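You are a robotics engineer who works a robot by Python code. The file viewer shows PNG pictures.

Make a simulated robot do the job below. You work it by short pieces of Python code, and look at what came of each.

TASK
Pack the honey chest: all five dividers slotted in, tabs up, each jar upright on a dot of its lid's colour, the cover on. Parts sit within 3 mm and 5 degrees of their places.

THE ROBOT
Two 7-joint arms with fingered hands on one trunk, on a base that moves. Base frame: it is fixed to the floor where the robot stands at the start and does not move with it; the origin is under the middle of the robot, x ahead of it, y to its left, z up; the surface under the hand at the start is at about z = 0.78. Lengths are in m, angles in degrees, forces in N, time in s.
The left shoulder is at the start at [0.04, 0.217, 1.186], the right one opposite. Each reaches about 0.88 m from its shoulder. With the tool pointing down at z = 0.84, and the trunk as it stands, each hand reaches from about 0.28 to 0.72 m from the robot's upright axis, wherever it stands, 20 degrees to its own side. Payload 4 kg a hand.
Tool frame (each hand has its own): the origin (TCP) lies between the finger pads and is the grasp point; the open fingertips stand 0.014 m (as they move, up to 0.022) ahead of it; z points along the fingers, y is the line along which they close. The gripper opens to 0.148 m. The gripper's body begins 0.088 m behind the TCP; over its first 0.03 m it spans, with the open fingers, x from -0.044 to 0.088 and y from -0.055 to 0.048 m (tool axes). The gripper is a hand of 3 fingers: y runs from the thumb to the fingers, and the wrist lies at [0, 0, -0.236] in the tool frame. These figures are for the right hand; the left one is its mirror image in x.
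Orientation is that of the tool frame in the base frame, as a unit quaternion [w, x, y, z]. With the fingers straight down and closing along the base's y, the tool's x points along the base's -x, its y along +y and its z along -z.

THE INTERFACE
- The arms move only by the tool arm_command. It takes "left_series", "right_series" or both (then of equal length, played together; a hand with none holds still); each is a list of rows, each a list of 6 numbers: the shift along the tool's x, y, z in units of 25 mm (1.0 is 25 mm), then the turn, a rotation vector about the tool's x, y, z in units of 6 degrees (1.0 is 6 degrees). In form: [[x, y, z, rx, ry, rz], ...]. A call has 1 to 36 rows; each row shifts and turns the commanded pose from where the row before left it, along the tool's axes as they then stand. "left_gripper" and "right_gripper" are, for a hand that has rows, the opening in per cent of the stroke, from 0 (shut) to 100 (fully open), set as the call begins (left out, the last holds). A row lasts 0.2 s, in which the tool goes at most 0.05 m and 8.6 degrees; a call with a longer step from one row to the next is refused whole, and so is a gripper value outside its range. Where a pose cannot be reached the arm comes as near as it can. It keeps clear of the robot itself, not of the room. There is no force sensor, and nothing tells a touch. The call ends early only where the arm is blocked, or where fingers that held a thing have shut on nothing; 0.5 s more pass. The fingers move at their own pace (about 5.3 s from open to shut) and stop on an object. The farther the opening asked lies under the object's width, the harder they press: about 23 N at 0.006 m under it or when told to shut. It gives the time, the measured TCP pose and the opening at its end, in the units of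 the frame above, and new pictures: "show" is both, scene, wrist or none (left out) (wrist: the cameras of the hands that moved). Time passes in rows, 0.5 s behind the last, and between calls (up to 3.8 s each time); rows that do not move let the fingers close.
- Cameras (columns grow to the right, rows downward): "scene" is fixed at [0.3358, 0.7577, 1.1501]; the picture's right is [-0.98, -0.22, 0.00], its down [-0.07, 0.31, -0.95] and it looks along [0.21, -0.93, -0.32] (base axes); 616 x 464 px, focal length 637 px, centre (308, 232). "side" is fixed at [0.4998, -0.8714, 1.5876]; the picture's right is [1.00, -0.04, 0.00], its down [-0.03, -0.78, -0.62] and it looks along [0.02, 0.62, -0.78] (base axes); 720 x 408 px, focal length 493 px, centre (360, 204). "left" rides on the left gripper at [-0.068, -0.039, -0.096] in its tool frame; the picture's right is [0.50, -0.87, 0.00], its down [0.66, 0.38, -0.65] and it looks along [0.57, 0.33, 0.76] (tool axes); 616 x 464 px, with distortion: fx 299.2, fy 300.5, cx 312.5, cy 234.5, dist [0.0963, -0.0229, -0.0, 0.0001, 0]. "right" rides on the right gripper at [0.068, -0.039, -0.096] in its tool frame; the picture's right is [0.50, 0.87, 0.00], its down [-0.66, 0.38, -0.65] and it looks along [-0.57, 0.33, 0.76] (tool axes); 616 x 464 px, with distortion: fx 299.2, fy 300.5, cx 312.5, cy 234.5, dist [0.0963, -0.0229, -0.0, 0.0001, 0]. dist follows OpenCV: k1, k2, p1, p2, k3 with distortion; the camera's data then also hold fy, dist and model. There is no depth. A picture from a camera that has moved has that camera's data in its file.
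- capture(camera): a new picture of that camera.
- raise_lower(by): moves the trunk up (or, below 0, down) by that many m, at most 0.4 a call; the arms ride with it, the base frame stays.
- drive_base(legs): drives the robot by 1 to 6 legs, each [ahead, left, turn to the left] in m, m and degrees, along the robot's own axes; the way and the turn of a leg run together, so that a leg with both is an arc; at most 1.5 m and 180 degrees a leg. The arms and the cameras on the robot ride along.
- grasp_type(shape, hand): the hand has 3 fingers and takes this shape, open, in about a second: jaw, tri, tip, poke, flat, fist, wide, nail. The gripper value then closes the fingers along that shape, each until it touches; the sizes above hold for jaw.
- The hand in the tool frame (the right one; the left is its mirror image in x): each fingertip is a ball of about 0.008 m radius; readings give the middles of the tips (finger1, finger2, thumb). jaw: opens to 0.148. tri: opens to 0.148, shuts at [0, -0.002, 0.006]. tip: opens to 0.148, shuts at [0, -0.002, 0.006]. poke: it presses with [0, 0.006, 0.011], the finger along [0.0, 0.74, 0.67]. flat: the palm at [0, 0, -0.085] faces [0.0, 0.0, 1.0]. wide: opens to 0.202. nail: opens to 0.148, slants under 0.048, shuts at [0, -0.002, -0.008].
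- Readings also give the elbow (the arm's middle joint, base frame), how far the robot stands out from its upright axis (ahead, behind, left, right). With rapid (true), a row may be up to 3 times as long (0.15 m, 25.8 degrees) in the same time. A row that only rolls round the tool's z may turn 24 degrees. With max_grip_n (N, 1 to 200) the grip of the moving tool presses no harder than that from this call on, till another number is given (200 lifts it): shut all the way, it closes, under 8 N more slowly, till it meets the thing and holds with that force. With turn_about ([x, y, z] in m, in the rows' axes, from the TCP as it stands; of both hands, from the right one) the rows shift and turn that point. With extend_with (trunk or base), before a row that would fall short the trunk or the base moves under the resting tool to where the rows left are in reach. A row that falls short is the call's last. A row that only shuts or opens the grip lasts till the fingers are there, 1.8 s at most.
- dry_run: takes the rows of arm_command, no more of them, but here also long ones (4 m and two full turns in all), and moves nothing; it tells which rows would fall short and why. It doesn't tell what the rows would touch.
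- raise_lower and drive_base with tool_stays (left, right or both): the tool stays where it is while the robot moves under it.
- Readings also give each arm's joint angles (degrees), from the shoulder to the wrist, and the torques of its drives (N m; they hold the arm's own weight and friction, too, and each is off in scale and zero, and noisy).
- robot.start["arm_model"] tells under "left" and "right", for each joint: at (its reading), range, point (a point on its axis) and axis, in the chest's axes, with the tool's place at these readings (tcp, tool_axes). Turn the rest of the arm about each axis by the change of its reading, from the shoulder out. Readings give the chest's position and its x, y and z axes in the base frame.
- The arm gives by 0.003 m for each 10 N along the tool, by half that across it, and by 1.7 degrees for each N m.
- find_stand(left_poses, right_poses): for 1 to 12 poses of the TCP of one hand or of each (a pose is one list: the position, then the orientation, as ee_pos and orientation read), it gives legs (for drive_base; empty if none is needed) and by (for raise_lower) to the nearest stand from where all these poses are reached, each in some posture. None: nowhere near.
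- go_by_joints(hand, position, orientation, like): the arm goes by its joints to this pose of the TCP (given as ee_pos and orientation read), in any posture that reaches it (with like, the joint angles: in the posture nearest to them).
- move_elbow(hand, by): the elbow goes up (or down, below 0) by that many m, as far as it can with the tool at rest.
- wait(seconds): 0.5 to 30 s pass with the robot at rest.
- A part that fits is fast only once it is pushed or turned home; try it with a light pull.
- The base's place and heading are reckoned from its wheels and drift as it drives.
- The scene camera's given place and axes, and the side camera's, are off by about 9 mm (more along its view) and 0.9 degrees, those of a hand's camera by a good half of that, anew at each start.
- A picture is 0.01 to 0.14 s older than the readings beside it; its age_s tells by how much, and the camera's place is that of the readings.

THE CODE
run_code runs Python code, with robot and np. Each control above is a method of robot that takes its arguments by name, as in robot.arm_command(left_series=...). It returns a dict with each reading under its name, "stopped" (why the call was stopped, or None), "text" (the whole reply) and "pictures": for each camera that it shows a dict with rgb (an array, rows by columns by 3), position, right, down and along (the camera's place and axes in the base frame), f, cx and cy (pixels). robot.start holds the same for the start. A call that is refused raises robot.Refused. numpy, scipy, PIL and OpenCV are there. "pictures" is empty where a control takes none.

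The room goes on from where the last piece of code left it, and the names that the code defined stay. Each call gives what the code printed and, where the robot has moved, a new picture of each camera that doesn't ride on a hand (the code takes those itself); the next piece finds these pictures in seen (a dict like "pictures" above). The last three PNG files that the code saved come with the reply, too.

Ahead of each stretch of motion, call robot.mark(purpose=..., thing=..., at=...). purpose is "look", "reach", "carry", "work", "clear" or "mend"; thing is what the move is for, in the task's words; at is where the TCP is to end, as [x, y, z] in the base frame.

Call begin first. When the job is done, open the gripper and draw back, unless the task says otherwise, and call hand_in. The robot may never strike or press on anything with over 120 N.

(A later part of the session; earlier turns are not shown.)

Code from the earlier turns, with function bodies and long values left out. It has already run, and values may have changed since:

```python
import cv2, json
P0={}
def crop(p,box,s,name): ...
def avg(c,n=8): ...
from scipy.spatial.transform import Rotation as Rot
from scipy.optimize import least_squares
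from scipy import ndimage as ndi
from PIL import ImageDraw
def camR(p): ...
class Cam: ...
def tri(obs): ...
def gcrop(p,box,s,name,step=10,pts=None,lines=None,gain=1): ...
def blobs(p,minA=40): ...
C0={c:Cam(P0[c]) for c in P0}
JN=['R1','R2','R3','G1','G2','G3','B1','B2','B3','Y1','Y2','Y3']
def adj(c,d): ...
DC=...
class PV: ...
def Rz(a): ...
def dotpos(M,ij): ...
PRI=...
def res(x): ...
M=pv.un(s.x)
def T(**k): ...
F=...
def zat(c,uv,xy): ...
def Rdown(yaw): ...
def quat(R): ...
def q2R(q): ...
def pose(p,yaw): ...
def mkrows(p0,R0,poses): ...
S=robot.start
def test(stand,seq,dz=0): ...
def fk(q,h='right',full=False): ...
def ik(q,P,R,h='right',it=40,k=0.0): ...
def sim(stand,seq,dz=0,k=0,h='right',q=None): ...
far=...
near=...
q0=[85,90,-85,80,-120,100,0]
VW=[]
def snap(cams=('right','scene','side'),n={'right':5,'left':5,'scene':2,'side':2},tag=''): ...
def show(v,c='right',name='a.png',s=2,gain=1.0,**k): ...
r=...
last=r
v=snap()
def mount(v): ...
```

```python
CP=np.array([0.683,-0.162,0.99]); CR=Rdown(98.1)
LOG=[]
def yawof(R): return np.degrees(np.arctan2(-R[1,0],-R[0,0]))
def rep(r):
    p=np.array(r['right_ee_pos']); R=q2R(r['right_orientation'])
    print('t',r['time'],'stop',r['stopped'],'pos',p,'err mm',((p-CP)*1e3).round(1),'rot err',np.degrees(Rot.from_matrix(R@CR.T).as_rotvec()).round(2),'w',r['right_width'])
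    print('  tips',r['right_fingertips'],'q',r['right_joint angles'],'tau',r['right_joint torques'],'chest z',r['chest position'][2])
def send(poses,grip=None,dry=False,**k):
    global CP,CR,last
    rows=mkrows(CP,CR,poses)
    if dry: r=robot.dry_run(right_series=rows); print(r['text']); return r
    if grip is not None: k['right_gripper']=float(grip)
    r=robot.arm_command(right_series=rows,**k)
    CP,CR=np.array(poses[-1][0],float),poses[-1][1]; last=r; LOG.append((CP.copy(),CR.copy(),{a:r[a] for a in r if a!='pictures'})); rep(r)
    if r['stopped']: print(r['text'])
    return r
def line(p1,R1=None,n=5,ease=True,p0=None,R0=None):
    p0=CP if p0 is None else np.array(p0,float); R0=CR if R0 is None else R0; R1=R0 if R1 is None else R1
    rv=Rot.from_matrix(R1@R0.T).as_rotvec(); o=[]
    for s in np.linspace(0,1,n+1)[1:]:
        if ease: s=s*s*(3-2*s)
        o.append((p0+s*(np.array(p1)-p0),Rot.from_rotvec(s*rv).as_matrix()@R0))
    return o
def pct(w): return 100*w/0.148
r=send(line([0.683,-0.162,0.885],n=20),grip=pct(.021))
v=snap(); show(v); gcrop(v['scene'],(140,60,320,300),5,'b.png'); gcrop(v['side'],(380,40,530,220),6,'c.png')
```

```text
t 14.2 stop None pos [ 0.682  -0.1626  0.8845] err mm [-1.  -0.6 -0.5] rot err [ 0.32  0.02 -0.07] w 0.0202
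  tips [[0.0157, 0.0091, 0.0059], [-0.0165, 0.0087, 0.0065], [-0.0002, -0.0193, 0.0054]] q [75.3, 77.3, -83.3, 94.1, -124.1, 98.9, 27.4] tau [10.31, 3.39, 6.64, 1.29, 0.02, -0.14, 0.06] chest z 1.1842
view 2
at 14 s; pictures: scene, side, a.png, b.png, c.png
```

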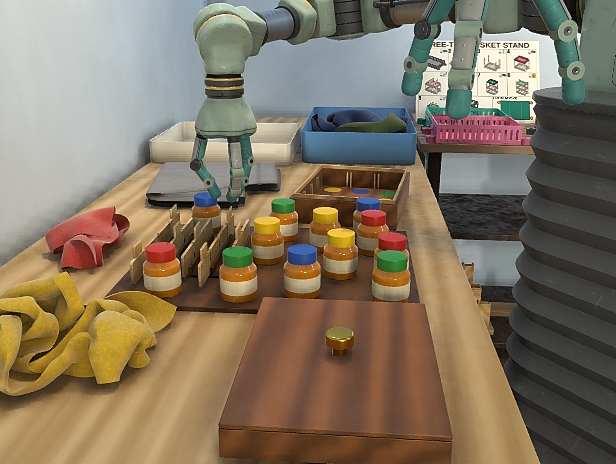

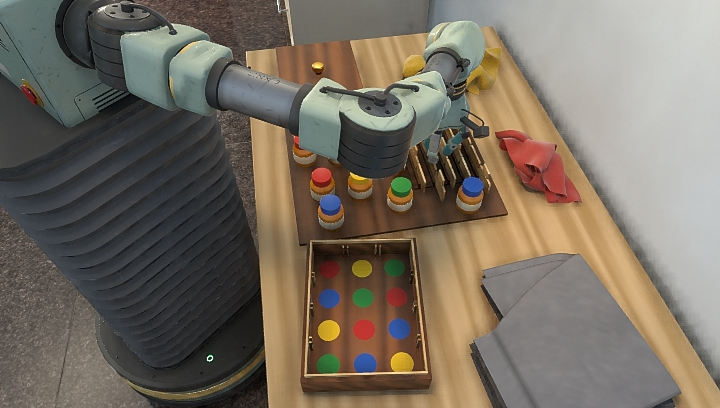

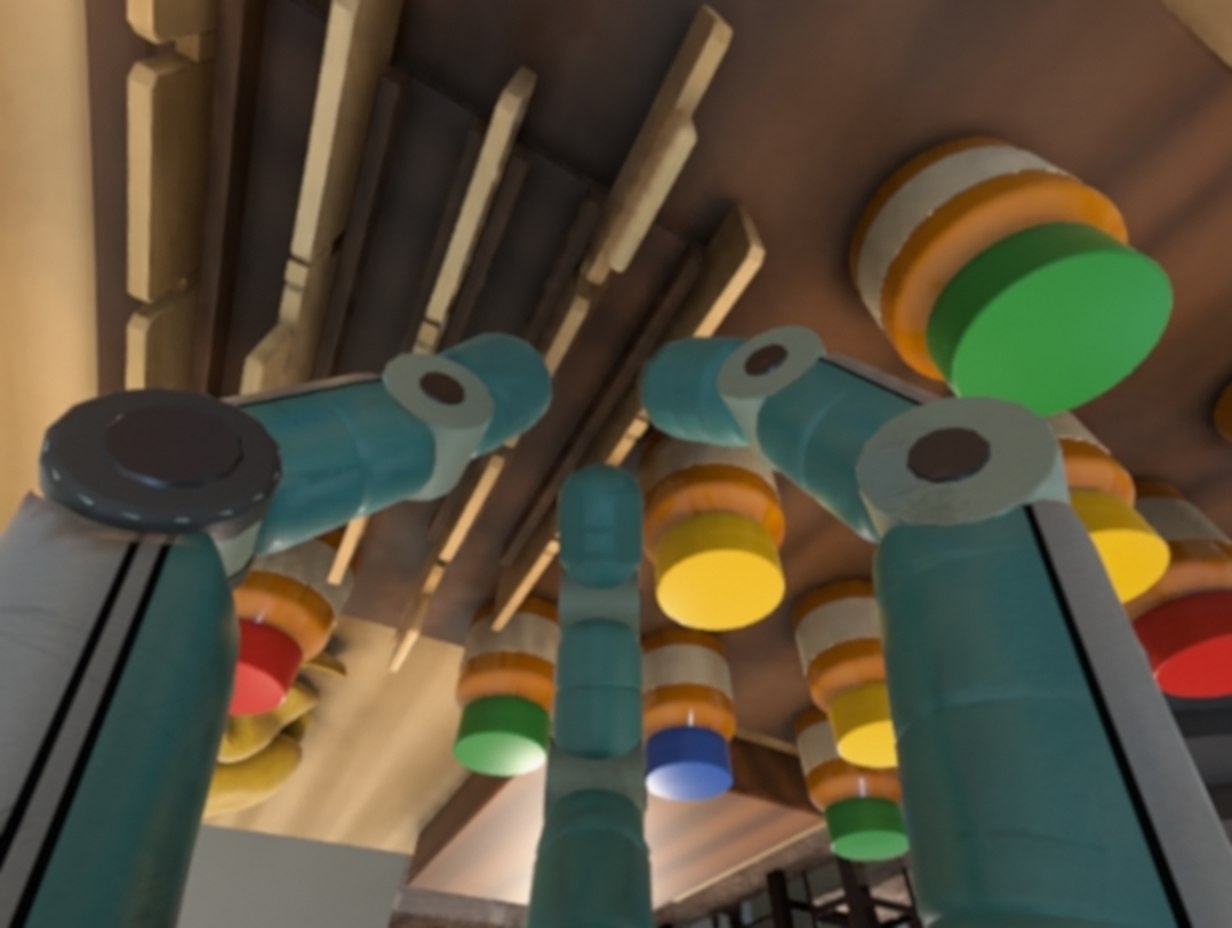

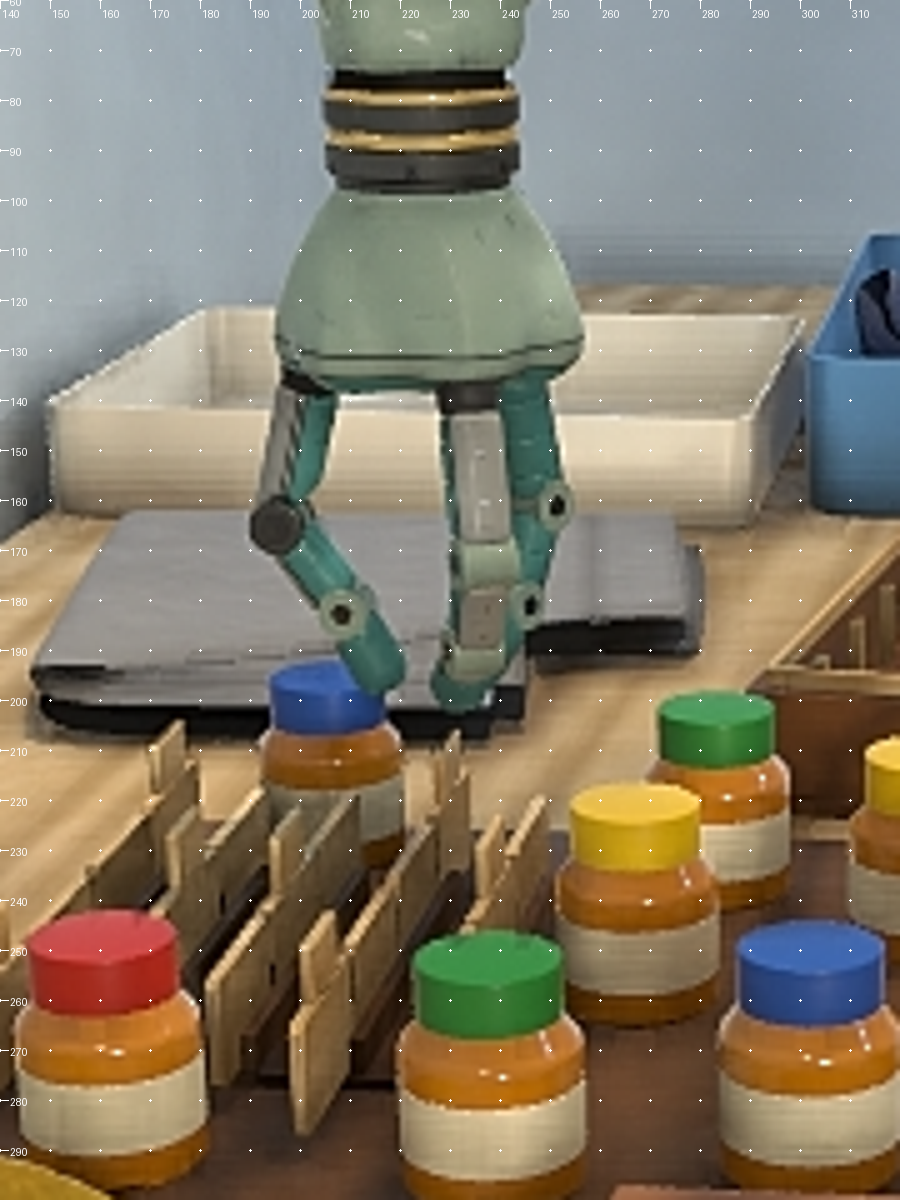

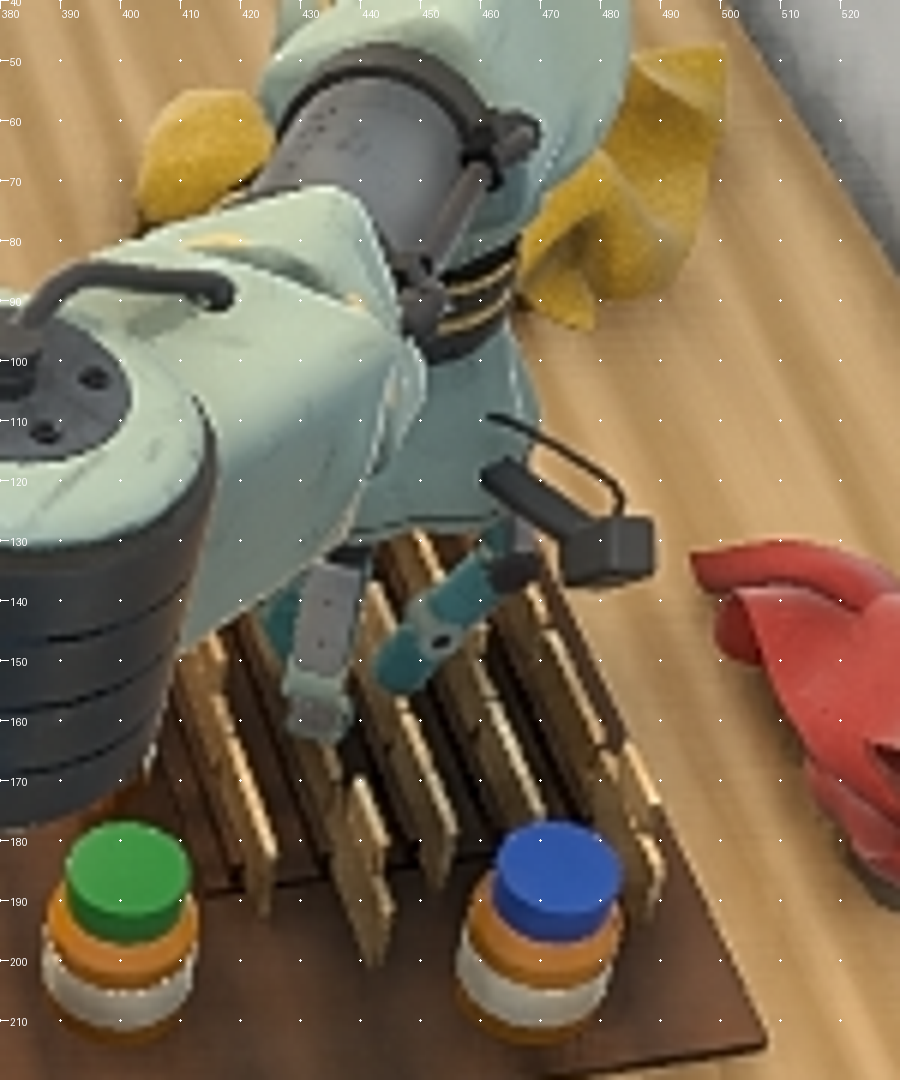

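```python
MT=np.array([0.068,-0.0392,-0.0962]); 
_a=np.radians(40.8); _al=np.array([-np.cos(np.radians(30))*np.sin(_a),.5*np.sin(_a),np.cos(_a)]); _r=np.array([.5,np.sqrt(.75),0]); MR=np.array([_r,np.cross(_al,_r),_al]).T
print(MR)
VS={'right':P0['right'],'scene':P0['scene'],'side':P0['side'],'r':S,'tag':'start'}
def getv(i): return VS if i=='s' else VW[i]
def prior_pose(v):
    if 'pp' not in v:
        p1=np.array(v['r']['right_ee_pos']); R1=q2R(v['r']['right_orientation'])
        R2=camR(v['right'])@MR.T
        R=Rot.from_matrix([R1,R2]).mean().as_matrix(); p2=v['right']['position']-R@MT
        v['pp']=((p1+p2)/2,R)
    return v['pp']
def rv2R(w): return cv2.Rodrigues(np.array(w,float))[0]
def tool(m,i):
    p,R=prior_pose(getv(i)); d=m.get(f'v{i}',np.zeros(6)); return p+d[:3],rv2R(d[3:])@R
def cam(m,i,c):
    if c!='right': return Cam(P0[c],C0[c].R@rv2R(m[c][3:]),C0[c].t+C0[c].R@m[c][:3])
    p,R=tool(m,i); d=m['right']; return Cam(P0[c],R@MR@rv2R(d[3:]),p+R@(MT+MR@d[:3]))
def samp(rgb,uv):
    sh=uv.shape[:-1]; q=(uv.reshape(-1,2)-.5).astype(np.float32)
    return np.stack([ndi.map_coordinates(rgb[...,k],[q[:,1],q[:,0]],order=1,mode='nearest') for k in range(3)],-1).reshape(sh+(3,))
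def fimg(p):
    if 'fi' not in p: p['fi']=cv2.GaussianBlur(p['rgb'].astype(np.float32),(0,0),.5)
    return p['fi']
def edges(p,uv,n,w=3,pol=0):
    s=np.arange(-w-1,w+1.01,.25); t=np.stack([-n[:,1],n[:,0]],1)
    q=uv[:,None,None]+s[None,:,None,None]*n[:,None,None]+np.array([-.7,0,.7])[None,None,:,None]*t[:,None,None]
    I=samp(fimg(p),q).mean(2); G=ndi.gaussian_filter1d(I,2,axis=1,order=1,mode='nearest')*4
    g=np.linalg.norm(G,axis=2) if pol==0 else np.maximum(0,-pol*G.sum(2)/1.73)
    k=np.argmax((g*np.exp(-.5*(s/w)**2))[:,4:-4],1)+4; a=np.arange(len(uv))
    for _ in range(3): k=np.clip(k+(g[a,k+1]>g[a,k]).astype(int)-(g[a,k-1]>g[a,k]).astype(int),2,len(s)-3)
    d=.5*(g[a,k-1]-g[a,k+1])/np.minimum(g[a,k-1]-2*g[a,k]+g[a,k+1],-1e-6)
    off=s[k]+.25*np.clip(d,-1,1); H,W=p['rgb'].shape[:2]
    ok=(np.abs(off)<w)&(uv[:,0]>5)&(uv[:,0]<W-5)&(uv[:,1]>5)&(uv[:,1]<H-5)
    return uv+off[:,None]*n,g[a,k]*ok
def iscol(rgb,k):
    hsv=cv2.cvtColor(np.clip(rgb,0,255).astype(np.uint8)[None],cv2.COLOR_RGB2HSV)[0].astype(int); H,S_,V=hsv.T
    return {'R':((H<6)|(H>170))&(S_>120)&(V>70),'G':(H>45)&(H<78)&(S_>90)&(V>45),'B':(H>103)&(H<125)&(S_>100)&(V>55),'Y':(H>20)&(H<32)&(S_>165)&(V>110),'T':(H>78)&(H<103)&(S_>55)}[k]
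TH=np.linspace(0,2*np.pi,48,endpoint=False)
def circ(c,r,th): return c+r*np.stack([np.cos(th),np.sin(th),0*th],1)
def nrm(cc,X,Tn):
    t=cc.proj(X+1e-4*Tn)-cc.proj(X); t/=np.linalg.norm(t,axis=1,keepdims=True)+1e-12; return np.stack([t[:,1],-t[:,0]],1)
def front(cc,X):
    Y=(X-cc.t)@cc.R; return (Y[:,2]>.02)&((Y[:,0]**2+Y[:,1]**2)<2.2*Y[:,2]**2)
def colobs(m,i,c,f,Tn,cen,col,w,name,extra=None,minn=8):
    cc=cam(m,i,c); p=getv(i)[c]; X=f(m); uv=cc.proj(X); n=nrm(cc,X,Tn); n*=np.sign(((uv-cc.proj(cen))*n).sum(1))[:,None]
    o,g=edges(p,uv,n,w); ins=samp(fimg(p),o-2*n); out=samp(fimg(p),o+2.5*n)
    ok=(g>10)&front(cc,X)&iscol(ins,col)&~iscol(out,col)
    if col!='T':
        for k in 'TRGBY': ok&=~iscol(out,k)
    if extra is not None: ok&=extra(cc,X)
    if ok.sum()<minn: return []
    return [dict(i=i,c=c,f=f,ok=ok,n=n[ok],o=o[ok],name=name,bias=1,sig=.35*np.sqrt(max(1,ok.sum()/10)))]
def lidobs(m,i,c,j,w=3,zk='zl'):
    cc=cam(m,i,c); cen=np.r_[m[j][:2],m[zk][0]]; u=cc.t[:2]-cen[:2]
    nearside=(np.cos(TH)*u[0]+np.sin(TH)*u[1])>.02; sg=np.where(nearside,-1,1)
    f=lambda m:circ(np.r_[m[j][:2],m[zk][0]],m['lid'][0],TH)+np.outer(sg*m['lid'][1]/2,[0,0,1])
    return colobs(m,i,c,f,circ(0,1,TH+np.pi/2),cen,j[0],w,j)
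def chestloc(m,X): x,y,z,a=m['chest'][:4]; return (X-[x,y,z])@Rz(a)
def chestw(m,X): x,y,z,a=m['chest'][:4]; return np.array(X)@Rz(a).T+[x,y,z]
def inchest(m):
    def g(cc,X):
        a=chestloc(m,X); b=chestloc(m,cc.t); q=a+(b-a)*((.049-a[:,2])/(b[2]-a[:,2]))[:,None]
        return (np.abs(q[:,0])<.089)&(np.abs(q[:,1])<.1195)
    return g
def dotobs(m,i,c,ij,w=3):
    f=lambda m:circ(dotpos(m,ij),m['dot'][0],TH)
    return colobs(m,i,c,f,circ(0,1,TH+np.pi/2),dotpos(m,ij),DC[ij],w,f'dot{ij}',inchest(m))
FD=np.array([[.866,.5,0],[-.866,.5,0],[0,-1,0]])
def tipobs(m,i,c,rad,w=3,slant=0,ks=(0,1,2)):
    out=[]
    for k in ks:
        cc=cam(m,i,c); p,R=tool(m,i); L=FD[k]*rad+[0,0,.006]; cen=p+R@L; d=cen-cc.t; D=np.linalg.norm(d); d/=D
        e1=np.cross(d,[0,0,1.]); e1/=np.linalg.norm(e1); e2=np.cross(d,e1); sa=.008/D
        U=np.outer(np.cos(TH),e1)+np.outer(np.sin(TH),e2); Tn=np.cross(d,U); U=U*np.sqrt(1-sa*sa)-sa*d
        ax=R@(np.array([0,0,np.cos(slant)])-FD[k]*np.sin(slant)); s=U@ax>-.15
        def f(m,L=L,U=U[s]):
            p,R=tool(m,i); return p+R@L+U*m['tip'][0]
        out+=colobs(m,i,c,f,Tn[s],cen,'T',w,f'tip{k}')
    for o in out: o['sig']*=3 if c=='right' else 1.3
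    return out
def gres(m,g,cache=None):
    key=(g['i'] if g['c']=='right' else 0,g['c'])
    if cache is None: cache={}
    if key not in cache: cache[key]=cam(m,g['i'],g['c'])
    return ((cache[key].proj(g['f'](m)[g['ok']])-g['o'])*g['n']).sum(1)+g['bias']*m['b'+g['c']][0]
PRI.update({'bright':np.array([.5]),'bside':np.array([.5]),'bscene':np.array([.5]),'vs':np.array([.004,.004,.0006,.0015,.0015,.008])})
VSIG=np.array([.0004,.0004,.0004,.0013,.0013,.0013])
def solve(m,G,free,pri={},verbose=True):
    pv=PV({k:m[k] for k in free})
    def res(x):
        mm=dict(m); mm.update(pv.un(x)); cache={}; o=[]
        for g in G:
            e=gres(mm,g,cache); c=g.get('c0',.6); o.append(np.sign(e)*c*np.sqrt(np.log1p((e/c)**2))/g['sig'])
        for k in free:
            if k in pri: o.append((mm[k]-pri[k][0])/pri[k][1])
            elif k in PRI: o.append(mm[k]/PRI[k])
            elif k[0]=='v': o.append(mm[k]/VSIG)
        return np.concatenate(o)
    s=least_squares(res,pv.pack(m),x_scale='jac',max_nfev=25,diff_step=None); m.update(pv.un(s.x))
    sd=pv.un(np.sqrt(np.abs(np.diag(np.linalg.pinv(s.jac.T@s.jac)))))
    if verbose:
        print('cost',s.cost,len(s.fun))
        for k in free: print(k,m[k],'±',sd[k])
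    return sd
M.update(lid=np.array([.02,.016]),dot=np.array([.019]),tip=np.array([.008]),bright=np.zeros(1),bside=np.zeros(1),bscene=np.zeros(1))
for i in ['s',0,1,2]: M[f'v{i}']=np.zeros(6)
def baseG(w):
    G=[]
    for i,c in [('s','side'),('s','scene'),('s','right'),(0,'right'),(1,'right'),(2,'right')]:
        for j in JN: G+=lidobs(M,i,c,j,w if c=='right' else 2)
        if i=='s':
            for ij in DC: G+=dotobs(M,i,c,ij,2)
    return G
FREE=['scene','side','right','chest','zl','lid','dot','bright','bside','bscene','vs','v0','v1','v2']+JN
for w in (7,3,2):
    G=baseG(w)
    for g in G: g['c0']=w/3.5
    solve(M,G,FREE,verbose=(w==2))
def stats(m,G):
    d={}
    for g in G: d.setdefault((g['i'],g['c']),[]).append(gres(m,g))
    for k,e in d.items(): e=np.concatenate(e); print(k,len(e),'mad %.2f'%np.median(np.abs(e)))
stats(M,G)
GT=[]
for i,rad,sl in [(0,.082,0),(1,.082,0),(2,.0186,.55)]:
    for c in ('right','scene','side'): GT+=tipobs(M,i,c,rad,8 if c=='right' else 3,sl)
for g in GT: print(g['i'],g['c'],g['name'],gres(M,g)[::3].round(1))
def over(m,G,i,c,name,box=None,s=2,lines=None,gain=1):
    pts=[cam(m,i,c).proj(g['f'](m)[g['ok']]) for g in G if g['i']==i and g['c']==c]
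    p=getv(i)[c]; h,w=p['rgb'].shape[:2]; box=box or (0,0,w,h); im=gcrop(p,box,s,None,step=0,lines=lines,gain=gain); d=ImageDraw.Draw(im)
    for q in (np.concatenate(pts) if pts else []):
        x,y=(q[0]-box[0])*s,(q[1]-box[1])*s; d.ellipse([x-1,y-1,x+1,y+1],fill='magenta')
    im.save(name)
over(M,G+GT,2,'right','a.png')
```

```text
[[ 0.5    -0.6556 -0.5659]
 [ 0.866   0.3785  0.3267]
 [ 0.     -0.6534  0.757 ]]
cost 249.50237276589374 3594
scene [ 0.0049 -0.0011 -0.0253 -0.008  -0.01   -0.0082] ± [0.0026 0.0026 0.0028 0.0006 0.0027 0.0011]
side [ 0.0044 -0.0105 -0.0001 -0.0008 -0.0038 -0.0078] ± [0.0025 0.0023 0.0034 0.0015 0.0021 0.0024]
right [ 0.0068 -0.0001  0.0083  0.0018 -0.0077  0.006 ] ± [0.0009 0.0018 0.0022 0.0009 0.002  0.0022]
chest [ 0.5238 -0.4697  0.7881 -0.0029  0.0616] ± [0.0013 0.0013 0.0028 0.0029 0.0002]
zl [0.8465] ± [0.0027]
lid [0.02   0.0161] ± [0.0001 0.0001]
dot [0.0193] ± [0.0001]
bright [-0.1452] ± [0.0532]
bside [-0.1217] ± [0.0412]
bscene [-0.097] ± [0.0449]
vs [ 0.0029  0.0045  0.0005 -0.0004  0.0006  0.0205] ± [0.0013 0.0013 0.0004 0.001  0.0011 0.0012]
v0 [ 0.0001  0.     -0.0003  0.0009 -0.0011 -0.0003] ± [0.0004 0.0004 0.0003 0.001  0.001  0.0009]
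v1 [-0.0001 -0.0001  0.0002 -0.      0.0008 -0.0021] ± [0.0003 0.0003 0.0003 0.001  0.0009 0.0009]
v2 [ 0.     -0.0001 -0.0001 -0.0009 -0.0007  0.0012] ± [0.0003 0.0003 0.0004 0.0009 0.0008 0.0009]
R1 [ 0.406  -0.0904] ± [0.0008 0.0008]
R2 [ 0.4478 -0.1968] ± [0.0008 0.0008]
R3 [0.71   0.0299] ± [0.0008 0.0008]
G1 [ 0.3979 -0.0147] ± [0.0008 0.0009]
G2 [0.6021 0.0197] ± [0.0007 0.0007]
G3 [ 0.6067 -0.227 ] ± [0.0008 0.0008]
B1 [ 0.5197 -0.0096] ± [0.0007 0.0007]
B2 [ 0.4661 -0.2682] ± [0.0009 0.0009]
B3 [ 0.7491 -0.2303] ± [0.0009 0.0009]
Y1 [ 0.4806 -0.0898] ± [0.0007 0.0007]
Y2 [ 0.5257 -0.1921] ± [0.0007 0.0008]
Y3 [ 0.6029 -0.1197] ± [0.0007 0.0007]
('s', 'side') 1062 mad 0.10
('s', 'scene') 560 mad 0.13
('s', 'right') 911 mad 0.17
(0, 'right') 453 mad 0.18
(1, 'right') 369 mad 0.20
(2, 'right') 194 mad 0.18
0 scene tip0 [-2.3 -1.8 -0.1  1.   1.4  1.9  2.1  2.   1.6]
0 scene tip1 [-0.7  0.1  0.7  1.2  1.4  1.1  0.6 -0.3 -0.4]
0 scene tip2 [-1.2  1.3  1.1  0.9 -3. ]
0 side tip0 [ 1.   0.8 -0.5 -0.8 -1.9 -1.7 -2.5]
0 side tip1 [-0.2 -0.1  0.2  0.4  0.3  0.4  0.3  1.5 -0.4]
0 side tip2 [-0.7 -0.4 -1.8 -1.1 -1.  -2.3 -2.1 -1.3 -0.6]
1 scene tip0 [-1.9 -1.1 -0.   0.7  1.1  1.4  1.5  1.2  1.1]
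1 scene tip1 [-0.9 -0.3  0.3  0.8  1.1  0.9  0.5 -0.1 -0.5]
1 scene tip2 [-0.   0.3  0.8  1.1  1.2  1.2  0.6 -0.2 -0.6]
1 side tip0 [-0.6 -0.9 -1.1 -1.4 -1.4 -1.7 -1.3 -1.1 -2. ]
1 side tip2 [-2.1 -2.1 -1.4 -1.2 -0.3  0.1  0.5  0.6  0.5]
2 right tip0 [-0.9 -2.  -5.3  0.9]
2 right tip1 [-2.  -1.7 -0.8 -4.2]
2 right tip2 [-8.1 -5.7 -2.7 -0.9  1.1  1.4]
2 scene tip2 [ 0.6  0.7  1.   1.1  0.1 -0.3 -0.9 -0.1  0.5]
2 side tip2 [-2.5 -1.5 -1.4 -0.1  1.5  1.5  1.1]
at 14 s; pictures: a.png
```

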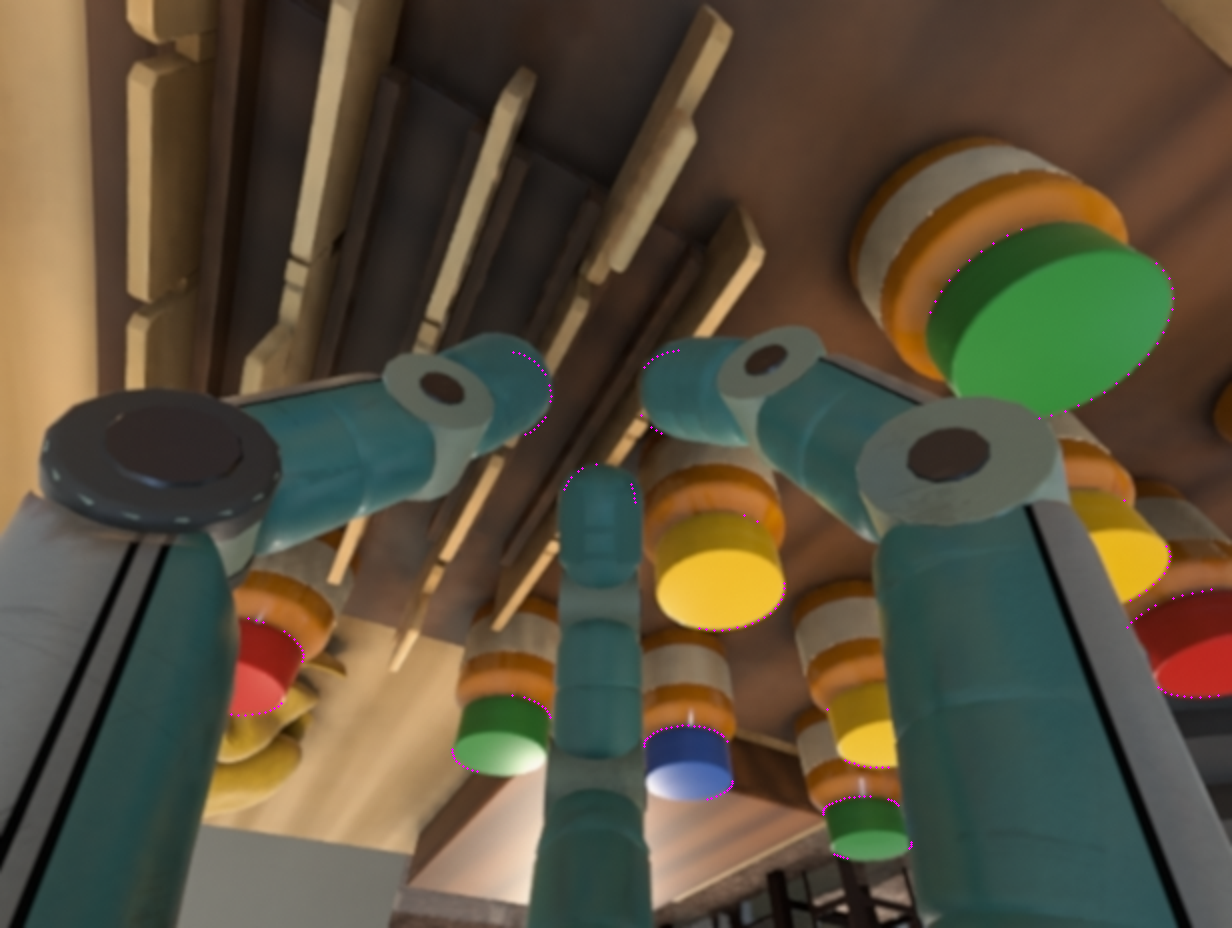

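```python
PRI['scene']=np.array([.03,.01,.03,.01,.03,.01]); PRI['side']=np.array([.03,.03,.02,.01,.03,.03]); PRI['vs']=np.array([.02,.02,.0006,.0015,.0015,.04]); PRI['right']=np.array([.004,.004,.006,.006,.006,.006])
for it in range(2):
    GT=[]
    for i,rad,sl in [(0,.082,0),(1,.082,0),(2,.0186,.55),('s',.082,0)]:
        for c in ('right','scene','side'):
            if c=='right' and i!=2: continue
            GT+=tipobs(M,i,c,rad,6 if c=='right' else 3,sl)
    G=baseG(2)
    solve(M,G+GT,FREE+['tip'],verbose=it==1)
stats(M,G)
for g in GT: print(g['i'],g['c'],g['name'],gres(M,g)[::3].round(1))
cc=cam(M,2,'right'); p,R=tool(M,2)
def sph(cc,cen,r=.008):
    d=cen-cc.t; d/=np.linalg.norm(d); e1=np.cross(d,[0,0,1.]); e1/=np.linalg.norm(e1); e2=np.cross(d,e1); t=np.r_[TH,0]
    return cc.proj(cen+r*(np.outer(np.cos(t),e1)+np.outer(np.sin(t),e2)))
gcrop(VW[2]['right'],(180,140,420,330),5,'a.png',lines=[sph(cc,p+R@(FD[k]*.0186+[0,0,.006])) for k in range(3)],gain=1.3)
cc=cam(M,1,'right'); p,R=tool(M,1)
gcrop(VW[1]['right'],(0,0,616,464),2,'b.png',step=0,lines=[sph(cc,p+R@(FD[k]*.082+[0,0,.006])) for k in range(3)],gain=1.3)
cc=cam(M,1,'scene')
gcrop(VW[1]['scene'],(155,70,275,150),10,'c.png',lines=[sph(cc,p+R@(FD[k]*.082+[0,0,.006])) for k in range(3)])
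```

```text
cost 307.46818445422923 4070
scene [ 0.0147 -0.0004 -0.0103 -0.0075 -0.0215 -0.012 ] ± [0.0015 0.0007 0.0013 0.0006 0.0014 0.0006]
side [ 0.0142 -0.014   0.0144 -0.0027 -0.0113 -0.017 ] ± [0.0012 0.0009 0.0011 0.0009 0.0011 0.0012]
right [ 0.0051  0.0001  0.013   0.0025 -0.0009 -0.0025] ± [0.0002 0.0002 0.0003 0.0008 0.0011 0.0011]
chest [ 0.5291 -0.4647  0.7888  0.0092  0.0607] ± [0.0005 0.0005 0.0004 0.0016 0.0001]
zl [0.8463] ± [0.0003]
lid [0.0198 0.0158] ± [0.0001 0.0001]
dot [0.019] ± [0.0001]
bright [-0.1449] ± [0.0512]
bside [-0.1177] ± [0.0385]
bscene [-0.0931] ± [0.0419]
vs [ 0.0088  0.0066 -0.0004  0.0001  0.0009  0.0218] ± [0.0006 0.0007 0.0003 0.0008 0.0009 0.0011]
v0 [ 0.0002  0.0001 -0.0011  0.0001 -0.001   0.0002] ± [0.0003 0.0003 0.0002 0.0009 0.0008 0.0008]
v1 [-0.0003 -0.0001  0.0001  0.001   0.0008 -0.002 ] ± [0.0003 0.0003 0.0002 0.0008 0.0008 0.0008]
v2 [ 0.0001  0.      0.0012 -0.0004  0.0005  0.0016] ± [0.0003 0.0003 0.0003 0.0008 0.0008 0.0009]
R1 [ 0.4085 -0.0921] ± [0.0004 0.0005]
R2 [ 0.4509 -0.1966] ± [0.0004 0.0004]
R3 [0.7068 0.0299] ± [0.0004 0.0005]
G1 [ 0.3997 -0.0176] ± [0.0005 0.0005]
G2 [0.6006 0.0186] ± [0.0004 0.0004]
G3 [ 0.608  -0.2245] ± [0.0003 0.0003]
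B1 [ 0.5196 -0.0112] ± [0.0004 0.0004]
B2 [ 0.4699 -0.2667] ± [0.0004 0.0005]
B3 [ 0.7486 -0.2262] ± [0.0003 0.0004]
Y1 [ 0.4821 -0.0907] ± [0.0004 0.0004]
Y2 [ 0.5277 -0.191 ] ± [0.0003 0.0003]
Y3 [ 0.603  -0.1188] ± [0.0003 0.0003]
tip [0.009] ± [0.0001]
('s', 'side') 1066 mad 0.10
('s', 'scene') 551 mad 0.13
('s', 'right') 913 mad 0.16
(0, 'right') 458 mad 0.20
(1, 'right') 373 mad 0.17
(2, 'right') 195 mad 0.17
0 scene tip0 [ 0.3 -0.1 -0.3  0.   0.3  0.1  0.2  0.2  0.2]
0 scene tip1 [ 0.1 -0.   0.1  0.3  0.3 -0.  -0.3 -0.3  0.2]
0 scene tip2 [-1.6 -0.  -0.  -0.2]
0 side tip0 [ 0.1  0.1 -0.3  0.2 -0.3  0.4 -0.  -0. ]
0 side tip1 [ 0.2  0.2  0.3  0.4  0.2  0.4  0.5  2.3 -0.1]
0 side tip2 [-0.2  0.3 -1.1  0.1 -1.1 -1.  -0.3]
1 scene tip0 [-0.1 -0.4 -0.2  0.   0.2  0.2  0.2  0.3 -0.1]
1 scene tip1 [-0.3 -0.4 -0.4 -0.1  0.2  0.1 -0.1  0.1 -0. ]
1 scene tip2 [-0.2  0.1 -0.   0.1  0.1  0.2 -0.2 -0.1  0. ]
1 side tip0 [ 0.1 -0.  -0.  -0.1  0.  -0.4 -0.1  0.  -0.9]
1 side tip2 [-0.  -0.1  0.1  0.   0.   0.1  0.1 -0.1 -0.3]
2 right tip0 [ 0.3  0.6 -0.7  1.4  2.5]
2 right tip1 [-0.2  1.7  0.3 -0.3]
2 right tip2 [-3.2 -1.2  0.5  2.8  3.3  3.9  3.3]
2 scene tip2 [ 1.2  0.9  0.4  0.2 -0.  -1.1 -1.1  1.2  1.2]
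2 side tip2 [-1.3 -1.8 -0.6  0.2  0.6  1.4  1.1]
s scene tip0 [ 0.1 -0.4 -0.2  0.1  0.1  0.1 -0.2 -0.3  0.1]
s scene tip1 [ 0.2  0.2  0.1 -1.8]
s scene tip2 [ 0.  -0.1  0.2  0.2]
s side tip0 [-0.4 -0.1  0.   0.  -1. ]
s side tip1 [-0.1 -0.1  0.1  0.2  0.6  0.5  0.4  0.4 -0. ]
s side tip2 [-0.3 -0.2  0.1 -0.2 -0.5 -0.  -0.5 -0.6 -0.4]
at 14 s; pictures: a.png, b.png, c.png
```

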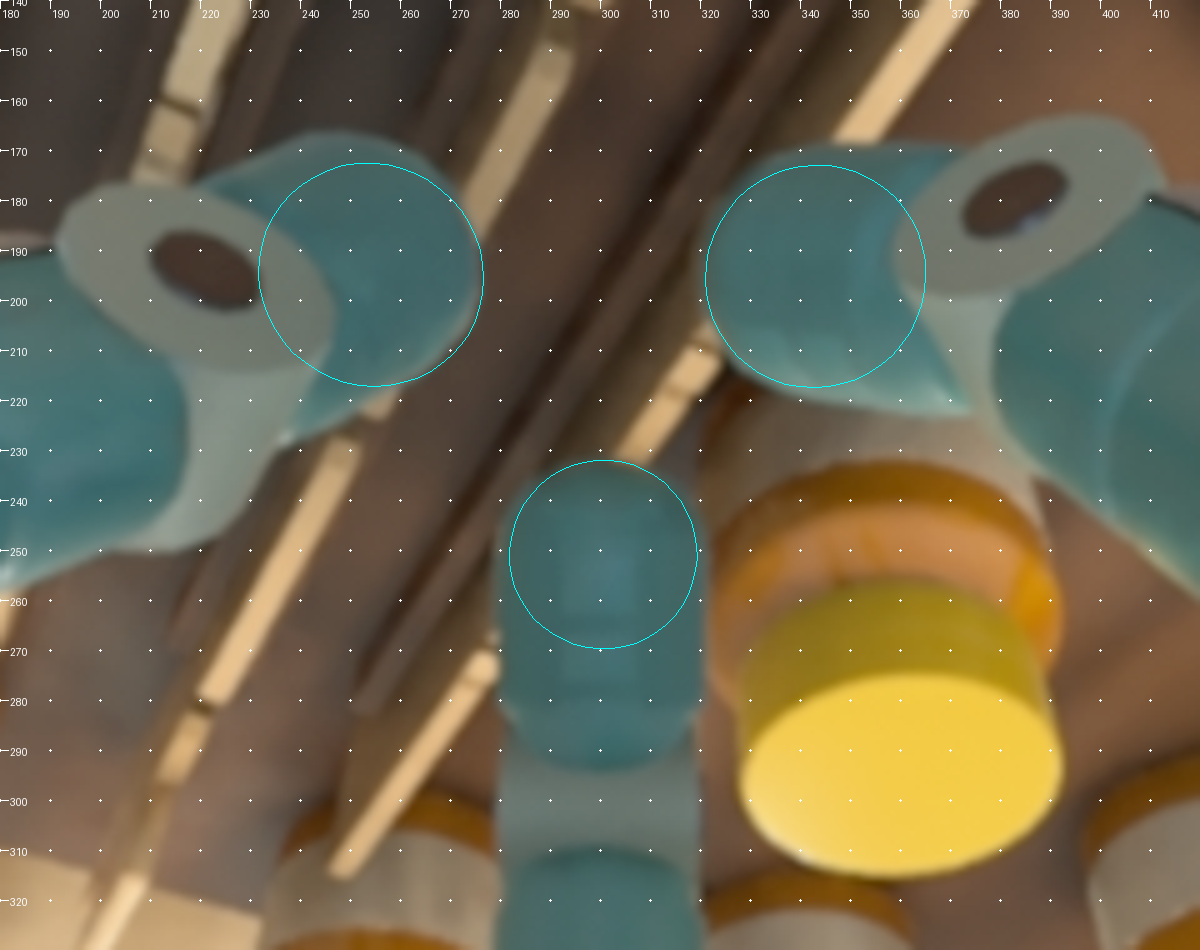

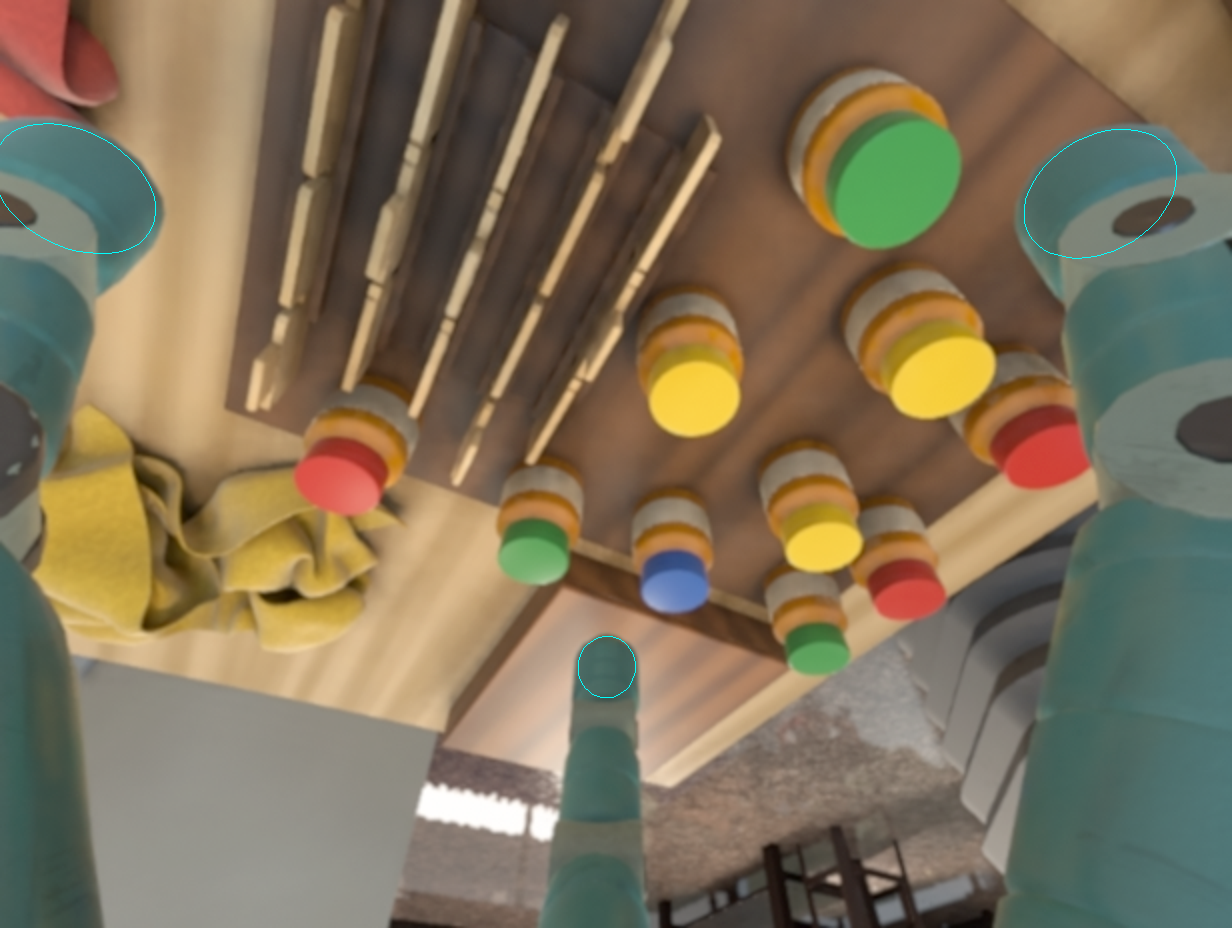

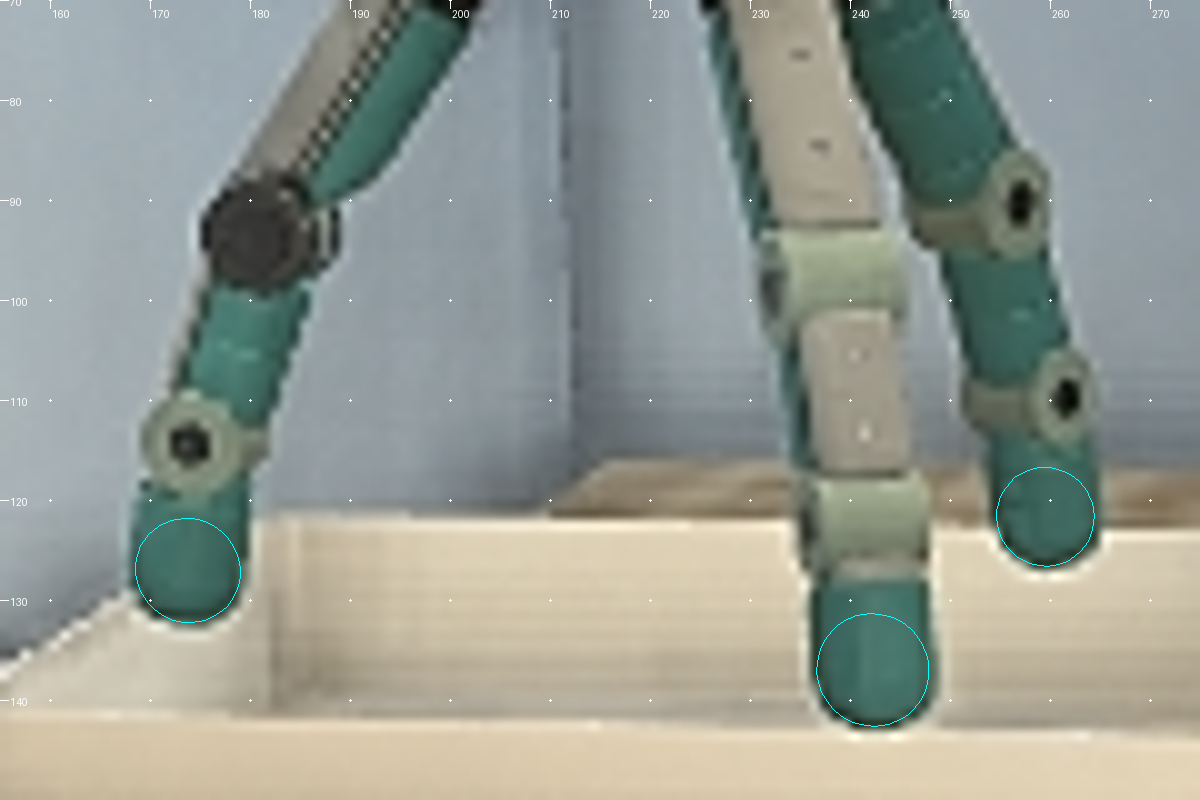

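```python
def tipobs(m,i,c,key,w=3,slant=0,ks=(0,1,2)):
    out=[]
    for k in ks:
        axl=np.array([0,0,np.cos(slant)])-FD[k]*np.sin(slant)
        Lf=lambda m,k=k,axl=axl:FD[k]*m[key][0]+[0,0,m[key][1]]-axl*m['tip'][1]
        cc=cam(m,i,c); p,R=tool(m,i); cen=p+R@Lf(m); d=cen-cc.t; D=np.linalg.norm(d); d/=D
        e1=np.cross(d,[0,0,1.]); e1/=np.linalg.norm(e1); e2=np.cross(d,e1); sa=.008/D
        U=np.outer(np.cos(TH),e1)+np.outer(np.sin(TH),e2); Tn=np.cross(d,U); U=U*np.sqrt(1-sa*sa)-sa*d
        s=U@(R@axl)>-.05
        def f(m,Lf=Lf,U=U[s]):
            p,R=tool(m,i); return p+R@Lf(m)+U*m['tip'][0]
        out+=colobs(m,i,c,f,Tn[s],cen,'T',w,f'tip{k}')
    for o in out: o['sig']*=2 if c=='right' else 1.3; o['c0']=1.2 if c=='right' else .5
    return out
M['tip']=np.array([.0088,.0008]); M['open']=np.array([.0818,.006]); M['op2']=np.array([.0186,.006])
PR={'open':(np.array([.0818,.006]),np.array([.0003,.0003])),'op2':(np.array([.0186,.006]),np.array([.0003,.0004]))}
for it in range(3):
    GT=[]
    for i,key,sl in [(0,'open',0),(1,'open',0),(2,'op2',.55),('s','open',0)]:
        for c in ('right','scene','side'):
            if c=='right' and i not in(1,2): continue
            GT+=tipobs(M,i,c,key,4 if c=='right' else 2,sl)
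    G=baseG(2)
    solve(M,G+GT,FREE+['tip','open','op2'],PR,verbose=it==2)
stats(M,G)
for g in GT: 
    if g['c']=='right' or g['i']==2: print(g['i'],g['c'],g['name'],gres(M,g)[::2].round(1))
```

```text
cost 281.15312238408984 4060
scene [ 0.0158 -0.0028 -0.0169 -0.0079 -0.022  -0.0122] ± [0.0015 0.0009 0.0022 0.0006 0.0014 0.0006]
side [ 0.0142 -0.015   0.007  -0.0029 -0.0118 -0.0171] ± [0.0012 0.001  0.0021 0.0009 0.0011 0.0011]
right [ 0.0053  0.0017  0.0101  0.002  -0.0009 -0.0027] ± [0.0001 0.0004 0.0006 0.0008 0.0009 0.0009]
chest [ 0.5286 -0.4665  0.7905  0.0093  0.061 ] ± [0.0005 0.0007 0.0008 0.0015 0.0001]
zl [0.8484] ± [0.0007]
lid [0.0199 0.0159] ± [0.0001 0.0001]
dot [0.0191] ± [0.0001]
bright [-0.1546] ± [0.0503]
bside [-0.13] ± [0.0375]
bscene [-0.1084] ± [0.0402]
vs [ 0.0072  0.0049 -0.     -0.0001  0.0009  0.0215] ± [0.0008 0.0008 0.0003 0.0008 0.0009 0.0011]
v0 [-0.0001 -0.0001 -0.0007 -0.0001 -0.0012  0.0002] ± [0.0003 0.0003 0.0003 0.0009 0.0008 0.0008]
v1 [-0.0001 -0.      0.      0.001   0.001  -0.0021] ± [0.0003 0.0003 0.0002 0.0008 0.0008 0.0008]
v2 [ 0.0002  0.0002  0.0007 -0.0008  0.0002  0.0016] ± [0.0003 0.0003 0.0003 0.0008 0.0008 0.0009]
R1 [ 0.4072 -0.092 ] ± [0.0006 0.0005]
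R2 [ 0.4499 -0.197 ] ± [0.0005 0.0004]
R3 [0.7071 0.0307] ± [0.0004 0.0006]
G1 [ 0.3983 -0.0171] ± [0.0006 0.0006]
G2 [0.6003 0.0193] ± [0.0004 0.0005]
G3 [ 0.6078 -0.225 ] ± [0.0003 0.0003]
B1 [ 0.5189 -0.0106] ± [0.0004 0.0005]
B2 [ 0.469  -0.2674] ± [0.0005 0.0005]
B3 [ 0.7491 -0.2267] ± [0.0004 0.0004]
Y1 [ 0.4812 -0.0905] ± [0.0005 0.0004]
Y2 [ 0.5271 -0.1914] ± [0.0004 0.0003]
Y3 [ 0.6027 -0.1188] ± [0.0003 0.0003]
tip [0.0094 0.0033] ± [0.0001 0.0006]
open [0.0826 0.0058] ± [0.0002 0.0003]
op2 [0.0185 0.0063] ± [0.0003 0.0003]
('s', 'side') 1066 mad 0.10
('s', 'scene') 551 mad 0.12
('s', 'right') 912 mad 0.17
(0, 'right') 457 mad 0.21
(1, 'right') 372 mad 0.17
(2, 'right') 195 mad 0.17
1 right tip2 [ 0.5  0.3 -0.4  0.2]
2 right tip0 [-1.1  0.5  0.4  0.5 -0.6 -1.4 -0.1]
2 right tip1 [-0.4 -0.6 -0.1  0.6 -0.5 -0.4 -0. ]
2 right tip2 [-0.6 -0.5 -0.6 -0.4  0.4 -0.1 -0.4  0.6  0.4]
2 scene tip2 [ 0.5  0.4  0.1  0.1  0.2  0.1 -0.3 -0.4 -0.1 -0.1  0.5  0.5]
2 side tip2 [-0.8 -0.5  0.4 -0.6 -0.3  0.   0.2  0.3  0.8  0.9  0.7  0.6]
at 14 s; pictures: none, as the robot has not moved
```

```python
C1={c:cam(M,'s',c) for c in ('scene','side','right')}; C1['left']=None
PT={}
for k,v in F.items():
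    v={c:u for c,u in v.items() if c!='left'}
    if len(v)>1: PT[k]=T(**v)[0]; print(k,PT[k], chestloc(M,PT[k]) if k[:2] in('li','sh','bo','ri') else '')
gcrop(VW[2]['right'],(40,0,400,210),4,'a.png',step=20,gain=1.4)
gcrop(VW[0]['right'],(80,45,310,275),5,'b.png',step=20,gain=1.3)
gcrop(VW[1]['right'],(110,0,380,255),5,'c.png',step=20,gain=1.3)
```

```text
D1 -y end [ 0.6602 -0.194   0.8291] 
D1 tab -y [ 0.648  -0.1205  0.8468] 
D1 tab +y [ 0.6439 -0.0937  0.8468] 
D1 +y end [ 0.6315 -0.0184  0.8272] 
D2 -y end [ 0.6977 -0.2217  0.8279] 
D2 tab1 -y [ 0.695  -0.2072  0.8465] 
D2 tab1 +y [ 0.69   -0.1781  0.8471] 
D2 tab2 -y [ 0.6647 -0.0256  0.8467] 
D2 tab2 +y [0.6598 0.0022 0.8468] 
D2 +y end [0.658  0.0167 0.8278] 
D3 -y end [ 0.7239 -0.1867  0.8283] 
D3 tab -y [ 0.7112 -0.1116  0.8468] 
D3 tab +y [ 0.7063 -0.0835  0.8471] 
D3 +y end [ 0.6948 -0.0086  0.8283] 
D4 tab -y [ 0.7429 -0.1064  0.847 ] 
D4 tab +y [ 0.7381 -0.078   0.8471] 
D5 -y end [ 0.7922 -0.2065  0.8275] 
D5 tab1 -y [ 0.7892 -0.1915  0.8468] 
D5 tab1 +y [ 0.7845 -0.1625  0.846 ] 
D5 tab2 -y [ 0.7598 -0.011   0.8468] 
D5 tab2 +y [0.7549 0.0178 0.8468] 
D5 +y end [0.7528 0.0322 0.8281] 
lip ++ [ 0.6218 -0.34    0.8362] [0.0944 0.1256 0.0458]
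lip -+ [ 0.4321 -0.3428  0.8393] [-0.0953  0.1245  0.0489]
lip -- [ 0.4356 -0.5925  0.8379] [-0.0941 -0.1251  0.0474]
lip +- [ 0.6244 -0.5901  0.8376] [ 0.0946 -0.1246  0.0471]
sh -- [ 0.4295 -0.5996  0.83  ] [-0.1003 -0.1322  0.0395]
sh -+ [ 0.4263 -0.3383  0.8291] [-0.1011  0.1291  0.0386]
bot -- [ 0.4286 -0.5986  0.7839] [-0.1013 -0.1312 -0.0066]
rib [ 0.5038 -0.5859  0.8244] [-0.0259 -0.1192  0.0339]
rib2 [ 0.4948 -0.586   0.8249] [-0.0349 -0.1192  0.0344]
rib3 [ 0.5646 -0.5852  0.825 ] [ 0.0349 -0.119   0.0345]
rib4 [ 0.5559 -0.5856  0.8249] [ 0.0262 -0.1193  0.0344]
tray -x-y [ 0.4068 -0.3191  0.7893] 
cover -x-y [0.3499 0.0377 0.8175] 
cover +x-y [0.5488 0.071  0.8187]
at 14 s; pictures: a.png, b.png, c.png
```

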